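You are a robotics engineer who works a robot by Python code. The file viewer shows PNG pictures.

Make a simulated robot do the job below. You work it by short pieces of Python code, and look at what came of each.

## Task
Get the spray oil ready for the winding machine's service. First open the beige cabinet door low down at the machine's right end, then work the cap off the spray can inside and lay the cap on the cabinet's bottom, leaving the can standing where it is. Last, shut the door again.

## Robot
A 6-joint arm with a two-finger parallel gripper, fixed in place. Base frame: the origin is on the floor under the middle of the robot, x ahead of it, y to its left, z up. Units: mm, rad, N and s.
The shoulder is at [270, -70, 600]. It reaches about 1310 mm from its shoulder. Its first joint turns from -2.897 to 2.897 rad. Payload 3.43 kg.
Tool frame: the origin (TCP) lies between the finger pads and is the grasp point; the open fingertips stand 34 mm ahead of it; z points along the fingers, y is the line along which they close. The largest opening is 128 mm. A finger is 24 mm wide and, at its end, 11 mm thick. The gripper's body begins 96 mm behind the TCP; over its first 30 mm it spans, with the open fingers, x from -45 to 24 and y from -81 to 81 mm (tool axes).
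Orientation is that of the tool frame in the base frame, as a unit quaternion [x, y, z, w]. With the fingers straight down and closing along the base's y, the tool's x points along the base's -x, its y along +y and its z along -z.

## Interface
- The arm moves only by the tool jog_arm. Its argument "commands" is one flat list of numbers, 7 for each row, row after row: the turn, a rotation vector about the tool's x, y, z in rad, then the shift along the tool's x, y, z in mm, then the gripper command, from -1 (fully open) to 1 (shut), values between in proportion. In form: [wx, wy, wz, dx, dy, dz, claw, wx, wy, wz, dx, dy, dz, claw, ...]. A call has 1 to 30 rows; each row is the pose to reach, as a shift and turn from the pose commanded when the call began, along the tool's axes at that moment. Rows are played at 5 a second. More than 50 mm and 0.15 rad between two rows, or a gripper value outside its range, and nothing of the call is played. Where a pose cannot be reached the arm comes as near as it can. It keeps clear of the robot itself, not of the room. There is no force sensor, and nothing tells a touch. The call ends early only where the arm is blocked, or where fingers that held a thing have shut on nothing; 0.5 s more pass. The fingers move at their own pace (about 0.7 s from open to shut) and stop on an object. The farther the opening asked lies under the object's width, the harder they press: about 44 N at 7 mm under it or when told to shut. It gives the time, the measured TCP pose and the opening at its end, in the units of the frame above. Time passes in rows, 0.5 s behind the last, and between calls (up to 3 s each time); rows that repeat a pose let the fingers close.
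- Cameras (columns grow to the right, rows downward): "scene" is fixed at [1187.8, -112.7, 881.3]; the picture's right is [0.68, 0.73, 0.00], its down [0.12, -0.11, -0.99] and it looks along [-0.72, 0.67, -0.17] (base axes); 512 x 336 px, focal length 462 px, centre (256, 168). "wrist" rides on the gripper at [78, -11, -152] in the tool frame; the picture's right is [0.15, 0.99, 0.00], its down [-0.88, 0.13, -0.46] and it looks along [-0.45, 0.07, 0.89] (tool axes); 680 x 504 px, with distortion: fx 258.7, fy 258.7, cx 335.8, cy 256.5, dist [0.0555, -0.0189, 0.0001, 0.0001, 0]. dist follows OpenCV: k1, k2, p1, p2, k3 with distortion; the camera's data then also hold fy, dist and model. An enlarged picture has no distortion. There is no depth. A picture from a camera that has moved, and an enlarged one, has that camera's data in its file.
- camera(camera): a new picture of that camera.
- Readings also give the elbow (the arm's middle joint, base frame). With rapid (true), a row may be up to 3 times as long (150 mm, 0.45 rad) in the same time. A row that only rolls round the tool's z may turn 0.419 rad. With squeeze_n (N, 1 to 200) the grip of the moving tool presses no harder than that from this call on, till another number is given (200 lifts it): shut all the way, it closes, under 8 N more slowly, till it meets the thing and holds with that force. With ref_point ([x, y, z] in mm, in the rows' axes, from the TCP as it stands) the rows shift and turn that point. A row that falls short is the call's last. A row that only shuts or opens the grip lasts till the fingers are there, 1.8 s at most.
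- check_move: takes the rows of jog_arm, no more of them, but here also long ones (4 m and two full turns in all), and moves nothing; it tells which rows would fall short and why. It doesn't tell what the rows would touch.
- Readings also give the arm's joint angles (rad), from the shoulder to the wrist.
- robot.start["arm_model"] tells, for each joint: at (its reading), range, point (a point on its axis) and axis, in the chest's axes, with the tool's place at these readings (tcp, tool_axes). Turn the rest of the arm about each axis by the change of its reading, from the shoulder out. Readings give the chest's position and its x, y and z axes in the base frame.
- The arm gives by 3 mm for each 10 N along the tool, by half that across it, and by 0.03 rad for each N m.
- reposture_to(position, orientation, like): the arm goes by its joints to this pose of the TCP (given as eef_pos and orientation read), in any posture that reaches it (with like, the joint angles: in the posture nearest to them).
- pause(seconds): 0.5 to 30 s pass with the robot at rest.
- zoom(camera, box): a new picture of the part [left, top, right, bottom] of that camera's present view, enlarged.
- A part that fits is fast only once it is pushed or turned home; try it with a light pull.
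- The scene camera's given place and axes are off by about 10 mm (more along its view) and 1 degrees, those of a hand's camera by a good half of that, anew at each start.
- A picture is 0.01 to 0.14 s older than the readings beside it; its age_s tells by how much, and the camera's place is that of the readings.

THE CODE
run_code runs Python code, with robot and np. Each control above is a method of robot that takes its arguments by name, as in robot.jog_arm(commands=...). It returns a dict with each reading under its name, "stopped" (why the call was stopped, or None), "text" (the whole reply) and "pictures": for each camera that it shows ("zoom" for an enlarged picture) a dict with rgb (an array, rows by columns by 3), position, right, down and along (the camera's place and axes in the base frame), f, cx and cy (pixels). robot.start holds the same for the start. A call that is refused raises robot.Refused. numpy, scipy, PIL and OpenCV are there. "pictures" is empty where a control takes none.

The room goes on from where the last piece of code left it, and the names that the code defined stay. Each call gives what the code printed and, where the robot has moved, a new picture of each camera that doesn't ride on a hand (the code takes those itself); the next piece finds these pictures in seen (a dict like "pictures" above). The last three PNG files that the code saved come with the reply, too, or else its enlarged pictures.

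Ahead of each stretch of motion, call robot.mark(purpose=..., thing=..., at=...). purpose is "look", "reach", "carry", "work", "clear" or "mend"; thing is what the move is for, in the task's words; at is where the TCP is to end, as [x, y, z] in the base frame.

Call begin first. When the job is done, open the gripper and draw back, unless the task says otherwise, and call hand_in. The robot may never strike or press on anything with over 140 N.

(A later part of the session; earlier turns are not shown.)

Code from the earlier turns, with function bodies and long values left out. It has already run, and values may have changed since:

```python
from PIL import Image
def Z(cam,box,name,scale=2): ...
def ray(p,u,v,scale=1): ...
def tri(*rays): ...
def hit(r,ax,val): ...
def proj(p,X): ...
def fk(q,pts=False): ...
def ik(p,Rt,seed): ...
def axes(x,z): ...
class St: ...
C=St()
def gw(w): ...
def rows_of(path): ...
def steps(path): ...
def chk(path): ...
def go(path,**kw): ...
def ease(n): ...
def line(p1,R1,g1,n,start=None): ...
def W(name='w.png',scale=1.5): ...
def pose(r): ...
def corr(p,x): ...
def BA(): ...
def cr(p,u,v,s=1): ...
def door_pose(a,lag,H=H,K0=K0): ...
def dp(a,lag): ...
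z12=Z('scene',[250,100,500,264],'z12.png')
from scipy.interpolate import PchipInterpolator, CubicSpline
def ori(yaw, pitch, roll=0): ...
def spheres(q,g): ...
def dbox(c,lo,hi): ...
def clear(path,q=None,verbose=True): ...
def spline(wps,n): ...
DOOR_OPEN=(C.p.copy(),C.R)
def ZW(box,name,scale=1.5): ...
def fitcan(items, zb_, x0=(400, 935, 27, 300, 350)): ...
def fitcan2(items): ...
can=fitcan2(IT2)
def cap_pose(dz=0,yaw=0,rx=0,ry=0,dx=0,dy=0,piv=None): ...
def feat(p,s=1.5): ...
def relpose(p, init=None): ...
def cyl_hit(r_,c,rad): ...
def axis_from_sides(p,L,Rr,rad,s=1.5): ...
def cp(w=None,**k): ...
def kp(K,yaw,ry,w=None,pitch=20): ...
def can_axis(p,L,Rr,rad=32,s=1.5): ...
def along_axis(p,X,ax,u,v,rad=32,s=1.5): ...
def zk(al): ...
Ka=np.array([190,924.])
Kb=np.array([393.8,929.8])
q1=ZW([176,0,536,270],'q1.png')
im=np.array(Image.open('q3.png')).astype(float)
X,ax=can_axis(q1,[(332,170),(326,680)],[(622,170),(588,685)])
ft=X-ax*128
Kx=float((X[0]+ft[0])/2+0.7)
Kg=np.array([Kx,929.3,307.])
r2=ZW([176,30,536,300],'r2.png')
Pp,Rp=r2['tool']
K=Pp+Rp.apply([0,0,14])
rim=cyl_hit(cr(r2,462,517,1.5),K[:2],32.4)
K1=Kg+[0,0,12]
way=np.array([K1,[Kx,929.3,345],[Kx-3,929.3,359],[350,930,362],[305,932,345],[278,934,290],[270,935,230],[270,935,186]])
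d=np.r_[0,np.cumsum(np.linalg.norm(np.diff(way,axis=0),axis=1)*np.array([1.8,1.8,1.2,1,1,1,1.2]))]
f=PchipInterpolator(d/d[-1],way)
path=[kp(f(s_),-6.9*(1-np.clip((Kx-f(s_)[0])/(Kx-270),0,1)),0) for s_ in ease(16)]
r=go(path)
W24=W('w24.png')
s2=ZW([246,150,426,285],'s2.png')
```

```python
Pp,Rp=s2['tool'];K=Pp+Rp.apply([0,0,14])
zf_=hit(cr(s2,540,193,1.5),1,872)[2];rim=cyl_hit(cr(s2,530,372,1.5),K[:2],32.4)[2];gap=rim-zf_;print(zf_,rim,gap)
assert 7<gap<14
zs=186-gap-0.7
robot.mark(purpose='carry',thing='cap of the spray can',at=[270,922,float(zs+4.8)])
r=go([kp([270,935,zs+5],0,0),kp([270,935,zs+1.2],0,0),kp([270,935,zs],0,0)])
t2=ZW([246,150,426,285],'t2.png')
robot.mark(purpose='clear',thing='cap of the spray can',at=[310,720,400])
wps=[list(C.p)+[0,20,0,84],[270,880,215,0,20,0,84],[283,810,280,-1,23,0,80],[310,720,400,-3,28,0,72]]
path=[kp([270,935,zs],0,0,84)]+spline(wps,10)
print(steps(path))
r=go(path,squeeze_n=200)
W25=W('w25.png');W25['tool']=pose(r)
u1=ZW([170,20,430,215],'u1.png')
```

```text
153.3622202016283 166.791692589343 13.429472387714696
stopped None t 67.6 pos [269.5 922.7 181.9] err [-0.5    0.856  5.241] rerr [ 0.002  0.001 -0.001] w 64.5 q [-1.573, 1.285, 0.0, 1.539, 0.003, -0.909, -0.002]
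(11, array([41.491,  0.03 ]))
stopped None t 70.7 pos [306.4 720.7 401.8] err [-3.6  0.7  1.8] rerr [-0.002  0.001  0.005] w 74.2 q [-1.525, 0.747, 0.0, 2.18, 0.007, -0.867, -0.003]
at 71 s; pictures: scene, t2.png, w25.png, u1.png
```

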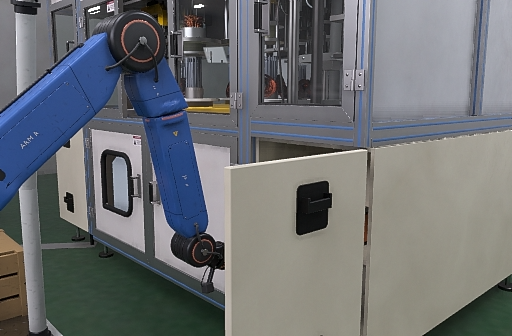

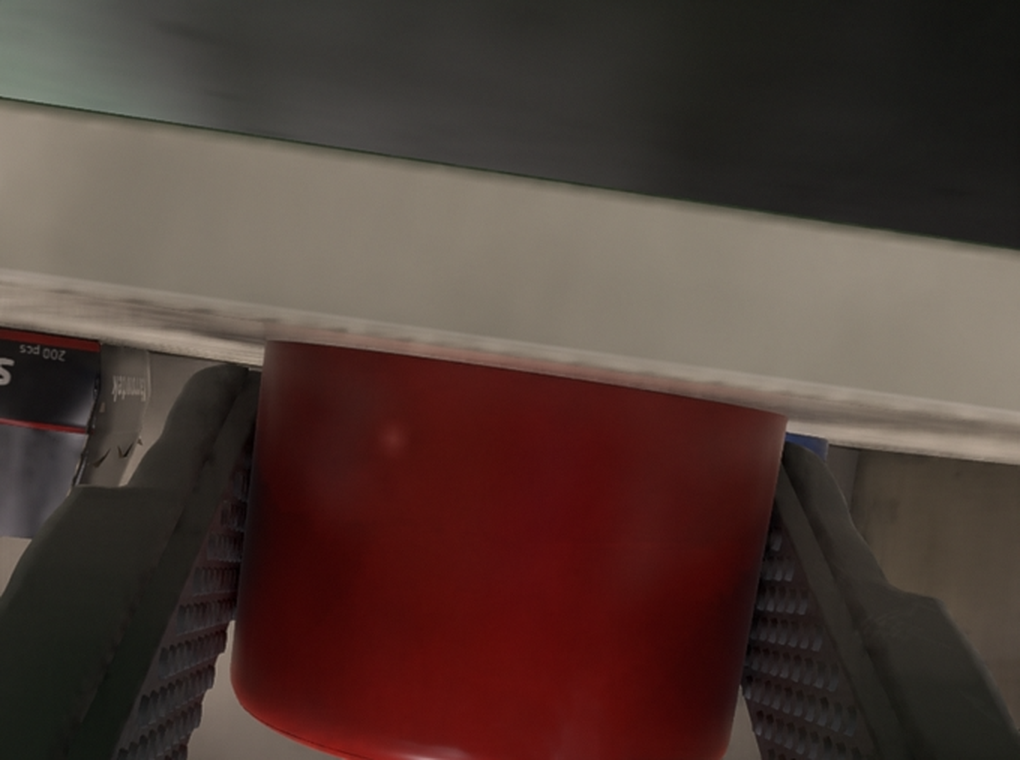

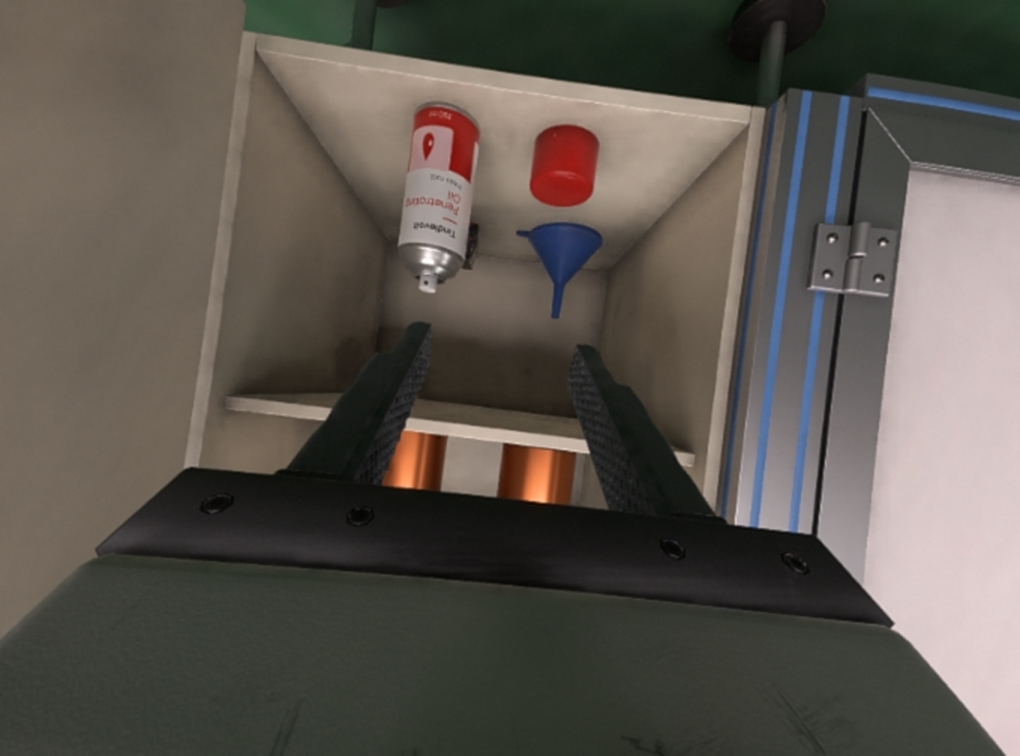

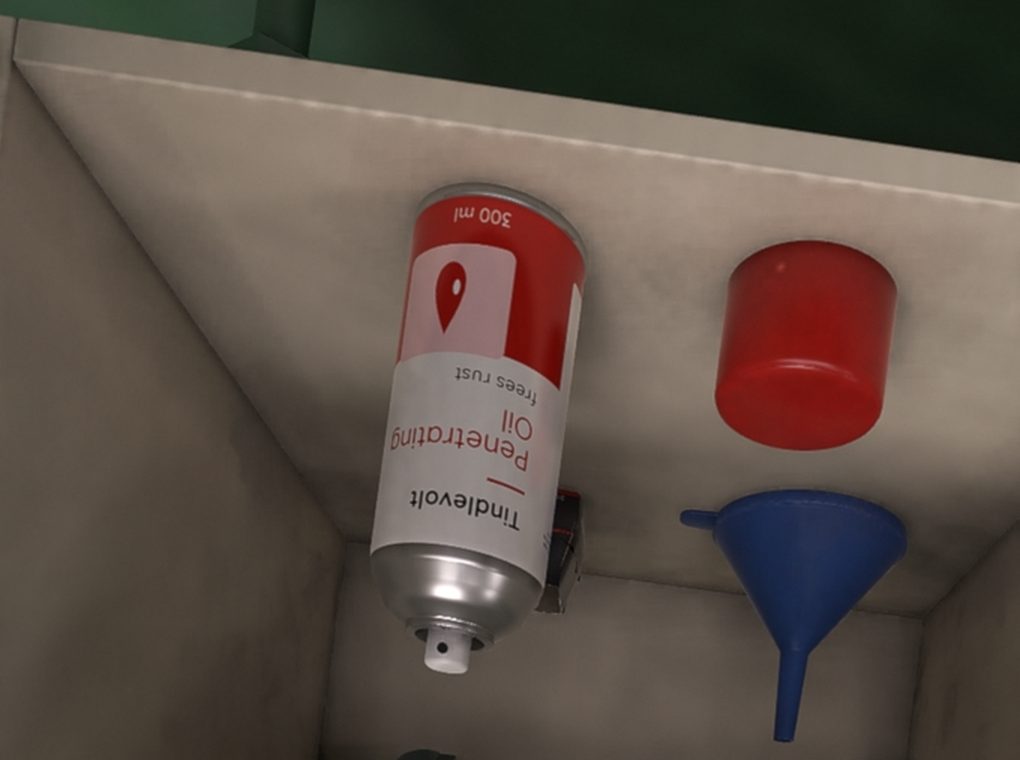

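```python
print('can',axis_from_sides(u1,(385,440),(561,465),32),'was',can[:2],'foot front',hit(cr(u1,490,183,1.5),2,155.5))
print('cap front',hit(cr(u1,815,240,1.5),2,155.5))
z13=Z('scene',[250,100,500,264],'z13.png')
a=z12['rgb'].astype(float).mean(2);b=z13['rgb'].astype(float).mean(2)
print('plate edge then/now',np.argmax(a[250,70:130]<50),np.argmax(b[250,70:130]<50))
pre=DOOR_OPEN[0]+[-1.5,-1.5,0]
wps=[[310,720,400,-3,28,0,72],[325,665,555,-3,29,0,70],[350,622,705,0,27,4,68],[430,590,845,8,20,20,66],[590,580,860,28,9,48,62],[655,605,755,55,0,75,58],[634,626,652,73,0,90,54],[622,629,647.5,76,0,90,54]]
path=spline(wps,29);clear(path);chk(path)
```

```text
can [389.011 926.695] was [392.894 931.558] foot front [389.781 894.61  155.5  ]
cap front [276.689 898.785 155.5  ]
z13.png {'position': array([1187.8, -112.7,  881.3]), 'right': array([0.679, 0.734, 0.   ]), 'down': array([ 0.124, -0.115, -0.986]), 'along': array([-0.724,  0.669, -0.169]), 'f': 945.3, 'cx': 12.3, 'cy': 139.3, 'age_s': 0.044} (336, 512, 3)
plate edge then/now 24 24
[311. 717. 409.] [-1.52  0.74  2.19  0.   -0.86 -0.  ] 0.0 119 ('body', 'door')
[312. 709. 430.] [-1.52  0.69  2.21 -0.   -0.84  0.  ] 0.0 117 ('body', 'door')
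[315. 696. 463.] [-1.51  0.62  2.24 -0.01 -0.79  0.  ] 0.0 114 ('body', 'door')
[319. 683. 500.] [-1.5   0.54  2.27 -0.02 -0.73  0.01] 0.0 110 ('body', 'door')
[323. 671. 537.] [-1.49  0.46  2.29 -0.04 -0.67  0.02] 0.0 106 ('body', 'door')
[327. 659. 575.] [-1.48  0.38  2.3  -0.06 -0.61  0.03] 0.0 102 ('body', 'door')
[332. 647. 613.] [-1.47  0.31  2.31 -0.11 -0.55  0.07] 0.0 96 ('body', 'door')
[338. 636. 651.] [-1.44  0.23  2.31 -0.19 -0.49  0.15] 0.0 88 ('body', 'door')
[346. 626. 688.] [-1.42  0.17  2.3  -0.31 -0.44  0.27] 0.0 79 ('body', 'door')
[356. 617. 725.] [-1.38  0.11  2.29 -0.48 -0.39  0.45] 0.0 69 ('body', 'door')
[372. 608. 768.] [-1.33  0.05  2.26 -0.73 -0.38  0.72] 0.0 65 ('body', 'door')
[392. 599. 808.] [-1.27  0.01  2.23 -1.   -0.41  1.02] 0.0 72 ('body', 'door')
[415. 593. 837.] [-1.19 -0.01  2.2  -1.18 -0.49  1.24] 0.0 80 ('body', 'door')
[440. 589. 847.] [-1.12  0.    2.18 -1.26 -0.61  1.36] 0.0 73 ('finger', 'door')
[475. 586. 852.] [-1.02  0.04  2.14 -1.34 -0.75  1.46] 0.0 55 ('cam', 'door')
[515. 583. 856.] [-0.93  0.1   2.09 -1.41 -0.92  1.57] 0.0 45 ('cam', 'door')
[554. 581. 859.] [-0.84  0.17  2.02 -1.47 -1.07  1.68] 0.0 47 ('cam', 'door')
[584. 580. 860.] [-0.79  0.24  1.95 -1.52 -1.21  1.78] 0.0 63 ('cam', 'door')
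[602. 581. 857.] [-0.76  0.3   1.89 -1.56 -1.32  1.87] 0.0 78 ('finger', 'door')
[619. 584. 845.] [-0.74  0.37  1.83 -1.58 -1.43  1.94] 0.0 76 ('finger', 'door')
[634. 589. 825.] [-0.73  0.45  1.77 -1.61 -1.53  2.01] 0.0 72 ('finger', 'door')
[646. 594. 801.] [-0.72  0.53  1.7  -1.64 -1.62  2.07] 0.0 71 ('finger', 'door')
[653. 600. 775.] [-0.72  0.6   1.64 -1.68 -1.69  2.13] 0.0 72 ('finger', 'door')
[655. 606. 750.] [-0.73  0.67  1.58 -1.72 -1.76  2.2 ] 0.0 66 ('finger', 'handle')
[652. 612. 718.] [-0.75  0.73  1.53 -1.77 -1.81  2.28] 0.0 48 ('finger', 'handle')
[646. 618. 683.] [-0.77  0.8   1.48 -1.83 -1.86  2.34] 0.0 38 ('finger', 'handle')
[638. 624. 658.] [-0.79  0.85  1.43 -1.87 -1.9   2.37] 0.0 30 ('finger', 'handle')
[629. 627. 650.] [-0.81  0.88  1.4  -1.9  -1.94  2.38] 0.0 21 ('finger', 'handle')
[622. 629. 648.] [-0.82  0.88  1.39 -1.91 -1.95  2.37] 0.0 14 ('finger', 'handle')
(29, array([46.068,  0.131]))
every row is in reach
at 71 s; pictures: scene, z13.png
```

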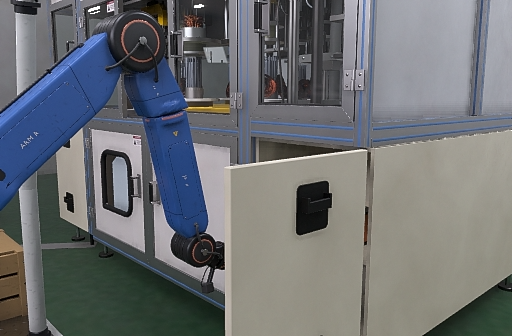

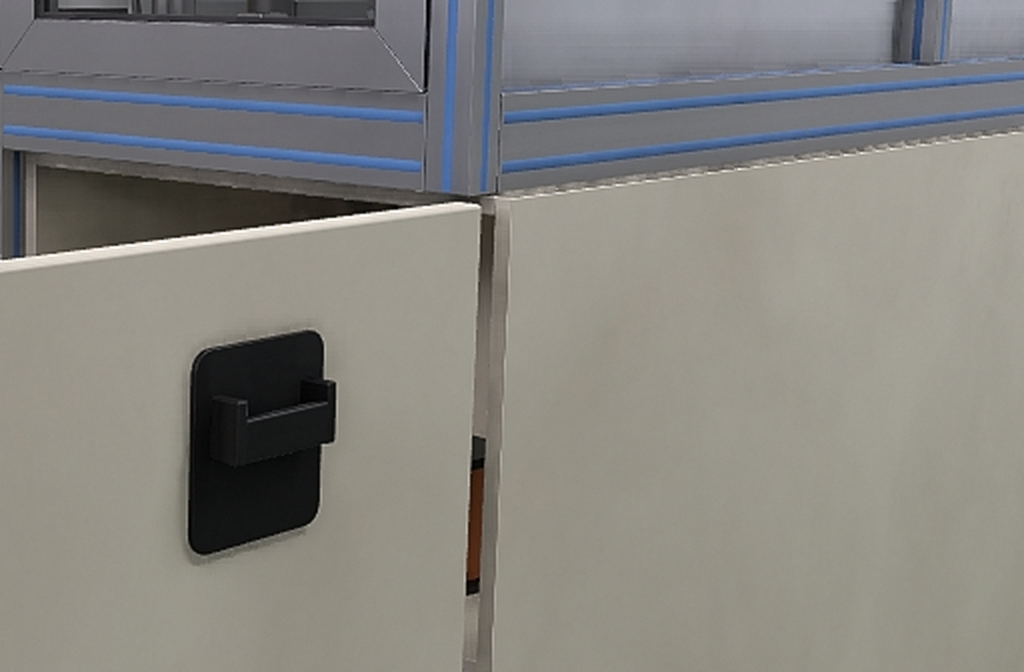

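```python
def dp2(a,lag):
    p,Rt=dp(a,lag);return p-Rt.apply([0,0,2]),Rt
pgp,Rg=dp2(91,10.5)
robot.mark(purpose='reach',thing='beige cabinet door handle',at=[float(v) for v in pgp])
r=go(path)
if not r['stopped']:
    r=go(line(pgp,Rg,gw(46),3)+[(pgp,Rg,1.0)])
W26=W('w26.png')
z14=Z('scene',[270,165,370,231],'z14.png')
```

```text
stopped None t 77.1 pos [622.2 629.7 650.9] err [0.2 0.7 3.4] rerr [ 0.001 -0.001  0.001] w 53.3 q [-0.822, 0.876, 0.0, 1.388, -1.913, -1.953, 2.379]
stopped None t 78.8 pos [590.2 635.1 649.7] err [-0.539 -0.614  2.2  ] rerr [ 0.001 -0.001 -0.001] w 23.8 q [-0.864, 0.876, 0.0, 1.391, -1.941, -1.972, 2.365]
z14.png {'position': array([1187.8, -112.7,  881.3]), 'right': array([0.679, 0.734, 0.   ]), 'down': array([ 0.124, -0.115, -0.986]), 'along': array([-0.724,  0.669, -0.169]), 'f': 2349.8, 'cx': -69.8, 'cy': 15.3, 'age_s': 0.043} (336, 512, 3)
at 79 s; pictures: scene, w26.png, z14.png
```

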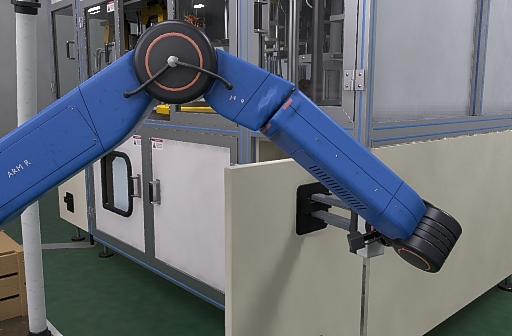

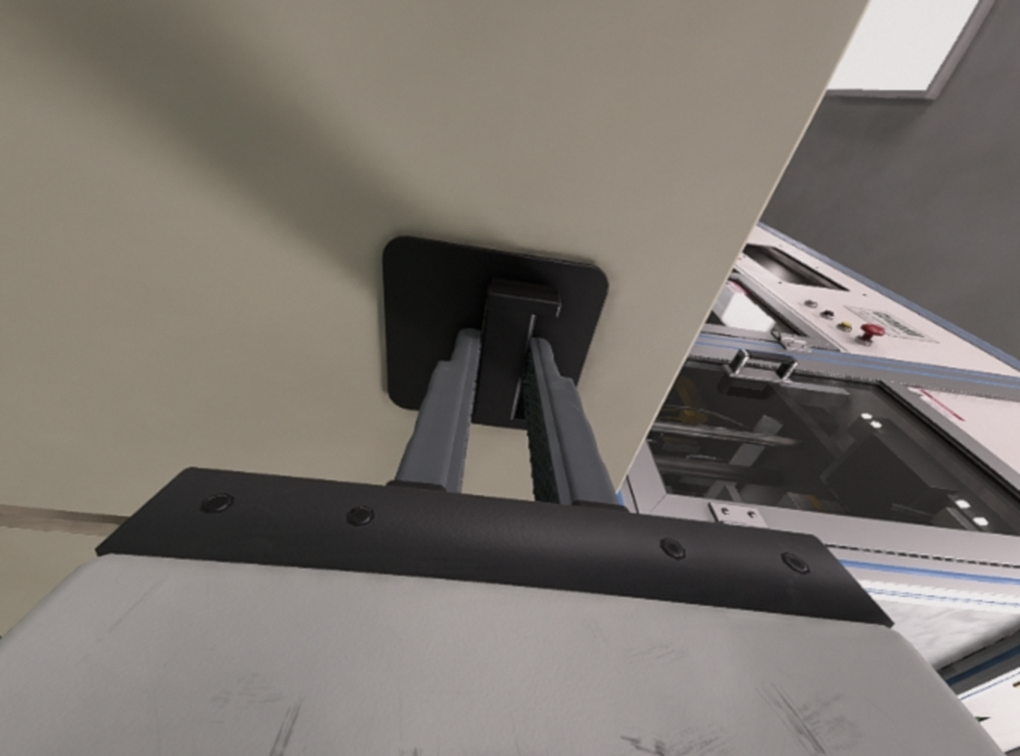

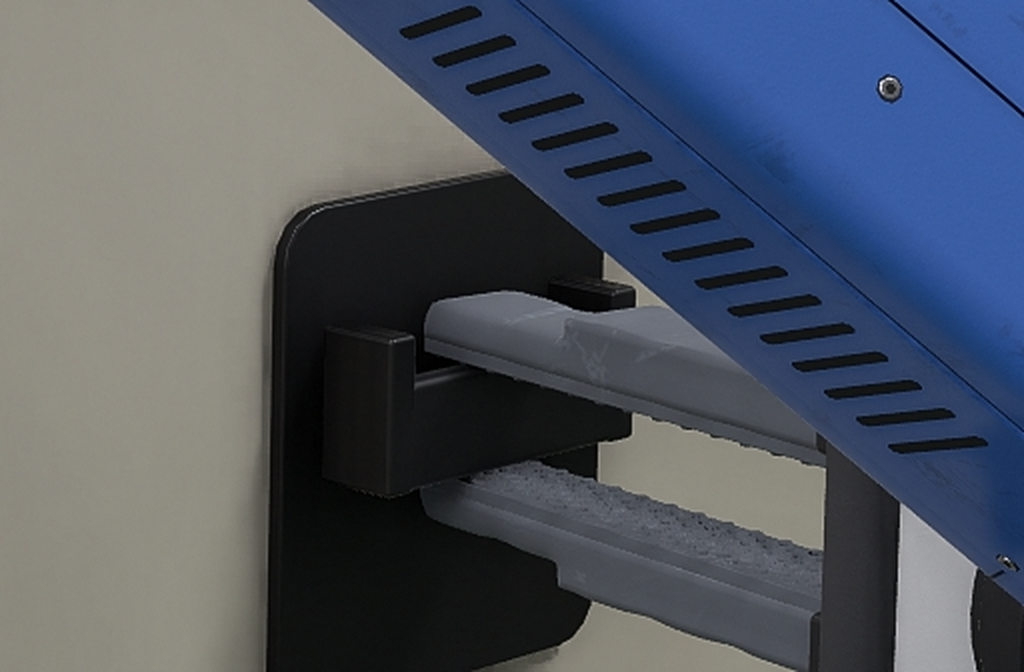

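```python
n=22;v=np.minimum(1,np.minimum((np.arange(n)+0.8)/3,(n-np.arange(n)-0.2)/6));ss=np.cumsum(v)/v.sum()
path=[dp2(91-91.8*s_,10.5)+(1.0,) for s_ in ss];print(steps(path))
robot.mark(purpose='work',thing='beige cabinet door',at=[float(v) for v in path[-1][0]])
r=go(path)
z15=Z('scene',[330,125,415,181],'z15.png')
z16=Z('scene',[215,115,300,171],'z16.png')
z17=Z('scene',[200,250,330,336],'z17.png')
```

```text
(22, array([18.754,  0.089]))
stopped None t 83.4 pos [339.2 806.2 649.8] err [-0.806 -2.108  2.3  ] rerr [-0.005  0.002  0.009] w 23.9 q [-1.538, 0.578, 0.0, 2.051, 0.176, -1.063, 1.484]
z15.png {'position': array([1187.8, -112.7,  881.3]), 'right': array([0.679, 0.734, 0.   ]), 'down': array([ 0.124, -0.115, -0.986]), 'along': array([-0.724,  0.669, -0.169]), 'f': 2769.5, 'cx': -443.0, 'cy': 258.0, 'age_s': 0.05} (336, 512, 3)
z16.png {'position': array([1187.8, -112.7,  881.3]), 'right': array([0.679, 0.734, 0.   ]), 'down': array([ 0.124, -0.115, -0.986]), 'along': array([-0.724,  0.669, -0.169]), 'f': 2769.5, 'cx': 247.0, 'cy': 318.0, 'age_s': 0.05} (336, 512, 3)
z17.png {'position': array([1187.8, -112.7,  881.3]), 'right': array([0.679, 0.734, 0.   ]), 'down': array([ 0.124, -0.115, -0.986]), 'along': array([-0.724,  0.669, -0.169]), 'f': 1803.4, 'cx': 220.8, 'cy': -320.4, 'age_s': 0.05} (336, 512, 3)
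at 83 s; pictures: scene, z15.png, z16.png, z17.png
```

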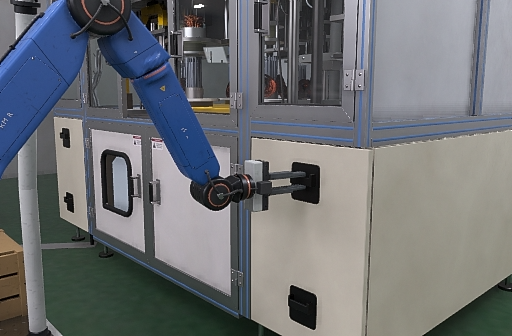

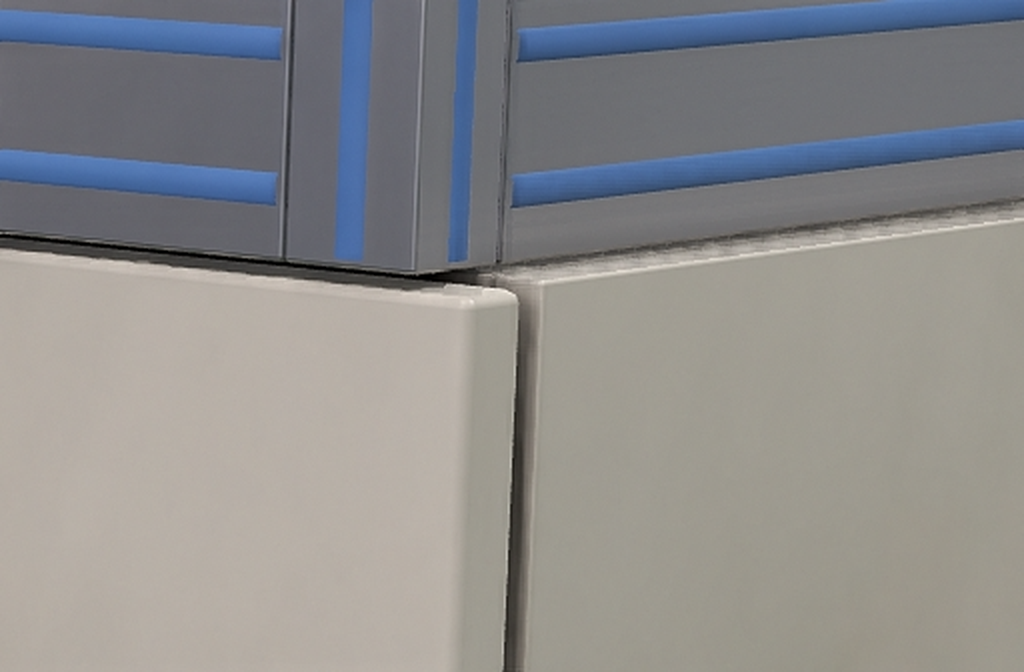

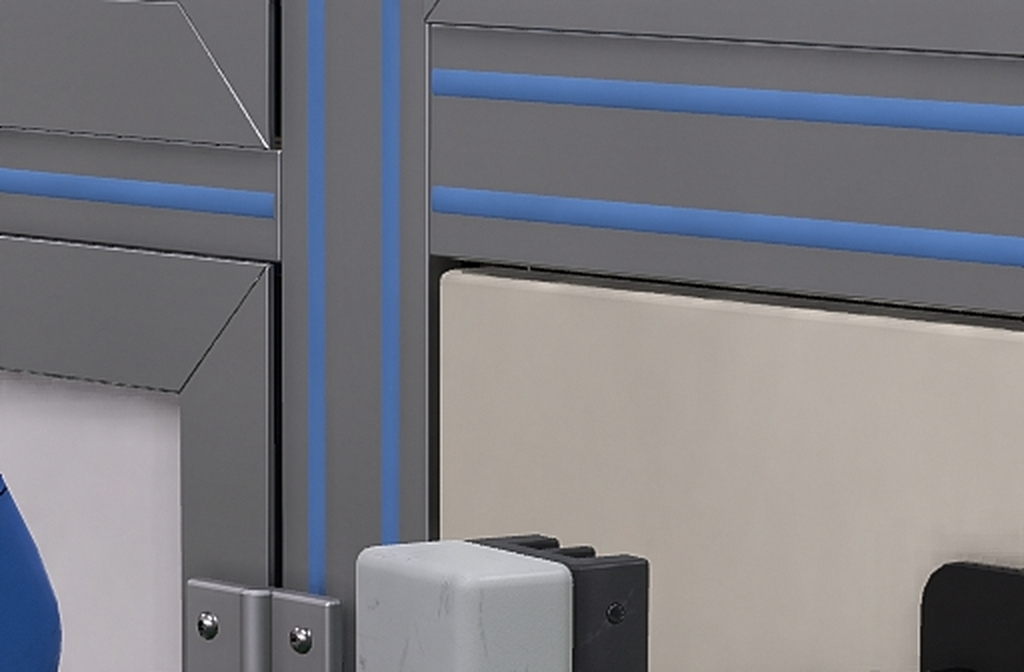

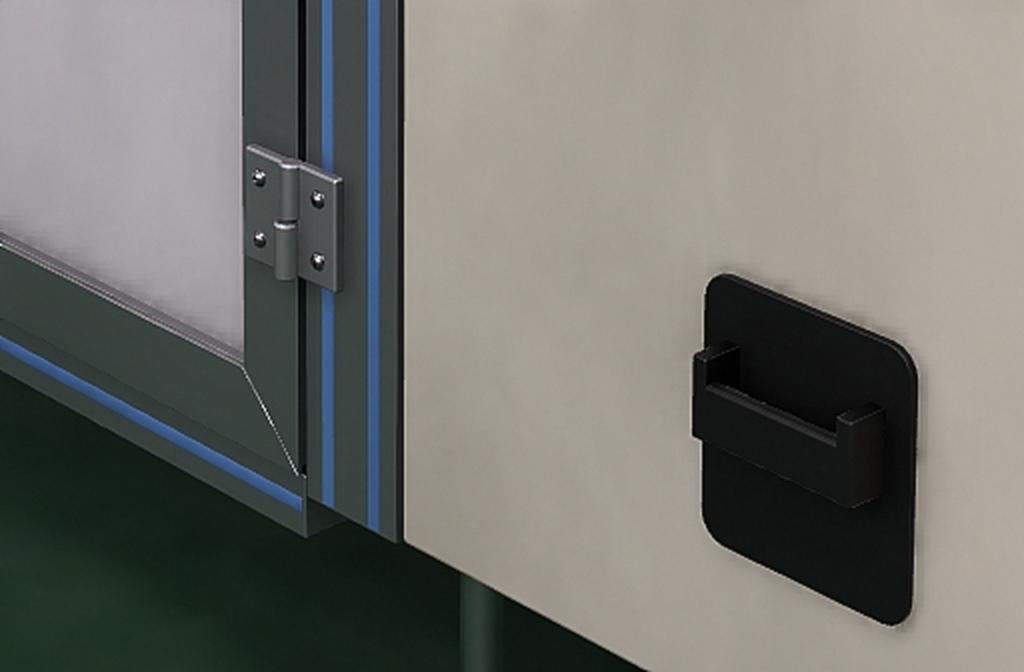

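```python
p0=C.p-C.R.apply([0,0,2.5]);pe=p0-C.R.apply([0,0,130])+[0,0,10]
robot.mark(purpose='clear',thing='beige cabinet door',at=[float(v) for v in pe])
path=[(p0,C.R,gw(60))]+line(pe,C.R,-1.0,6,start=(p0,C.R,gw(60)))
r=go(path)
z18=Z('scene',[215,115,300,171],'z18.png')
```

```text
stopped None t 85.3 pos [312.5 679.6 658.7] err [-1.543  1.223  1.2  ] rerr [-0.    -0.001  0.003] w 127.8 q [-1.585, 0.44, 0.0, 2.332, 0.222, -1.211, 1.489]
z18.png {'position': array([1187.8, -112.7,  881.3]), 'right': array([0.679, 0.734, 0.   ]), 'down': array([ 0.124, -0.115, -0.986]), 'along': array([-0.724,  0.669, -0.169]), 'f': 2769.5, 'cx': 247.0, 'cy': 318.0, 'age_s': 0.029} (336, 512, 3)
at 85 s; pictures: scene, z18.png
```

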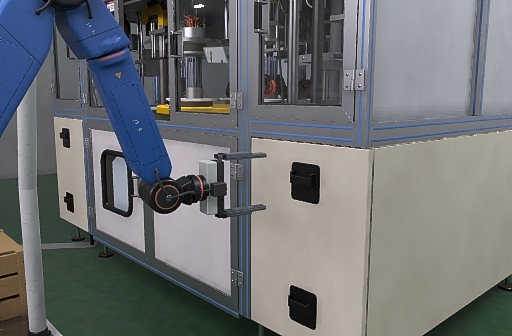

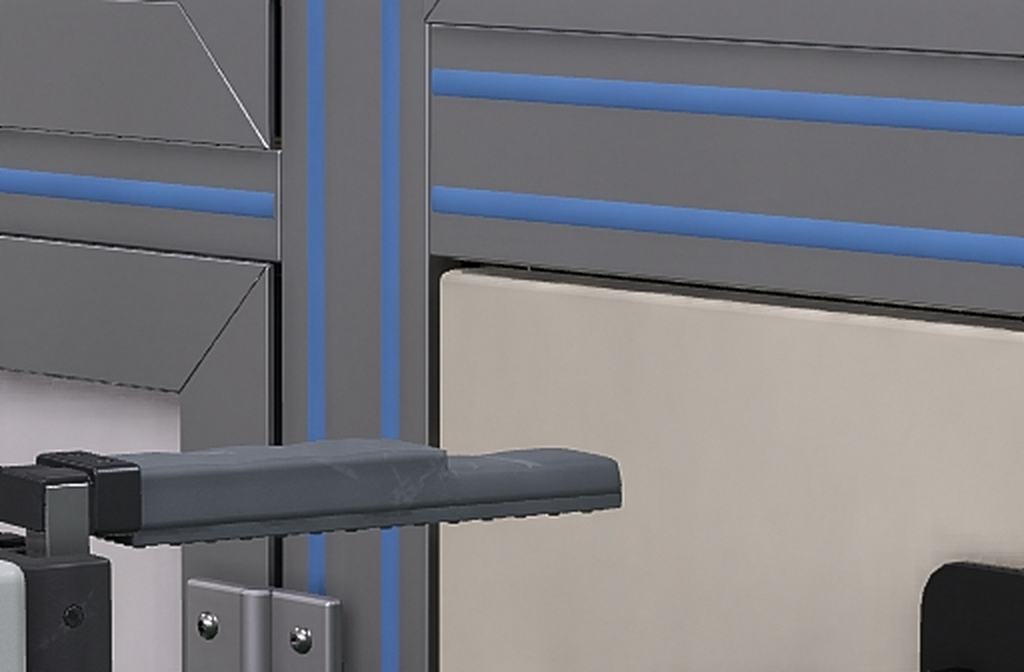

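Request:
hand_in()

```text
Handed in.
```

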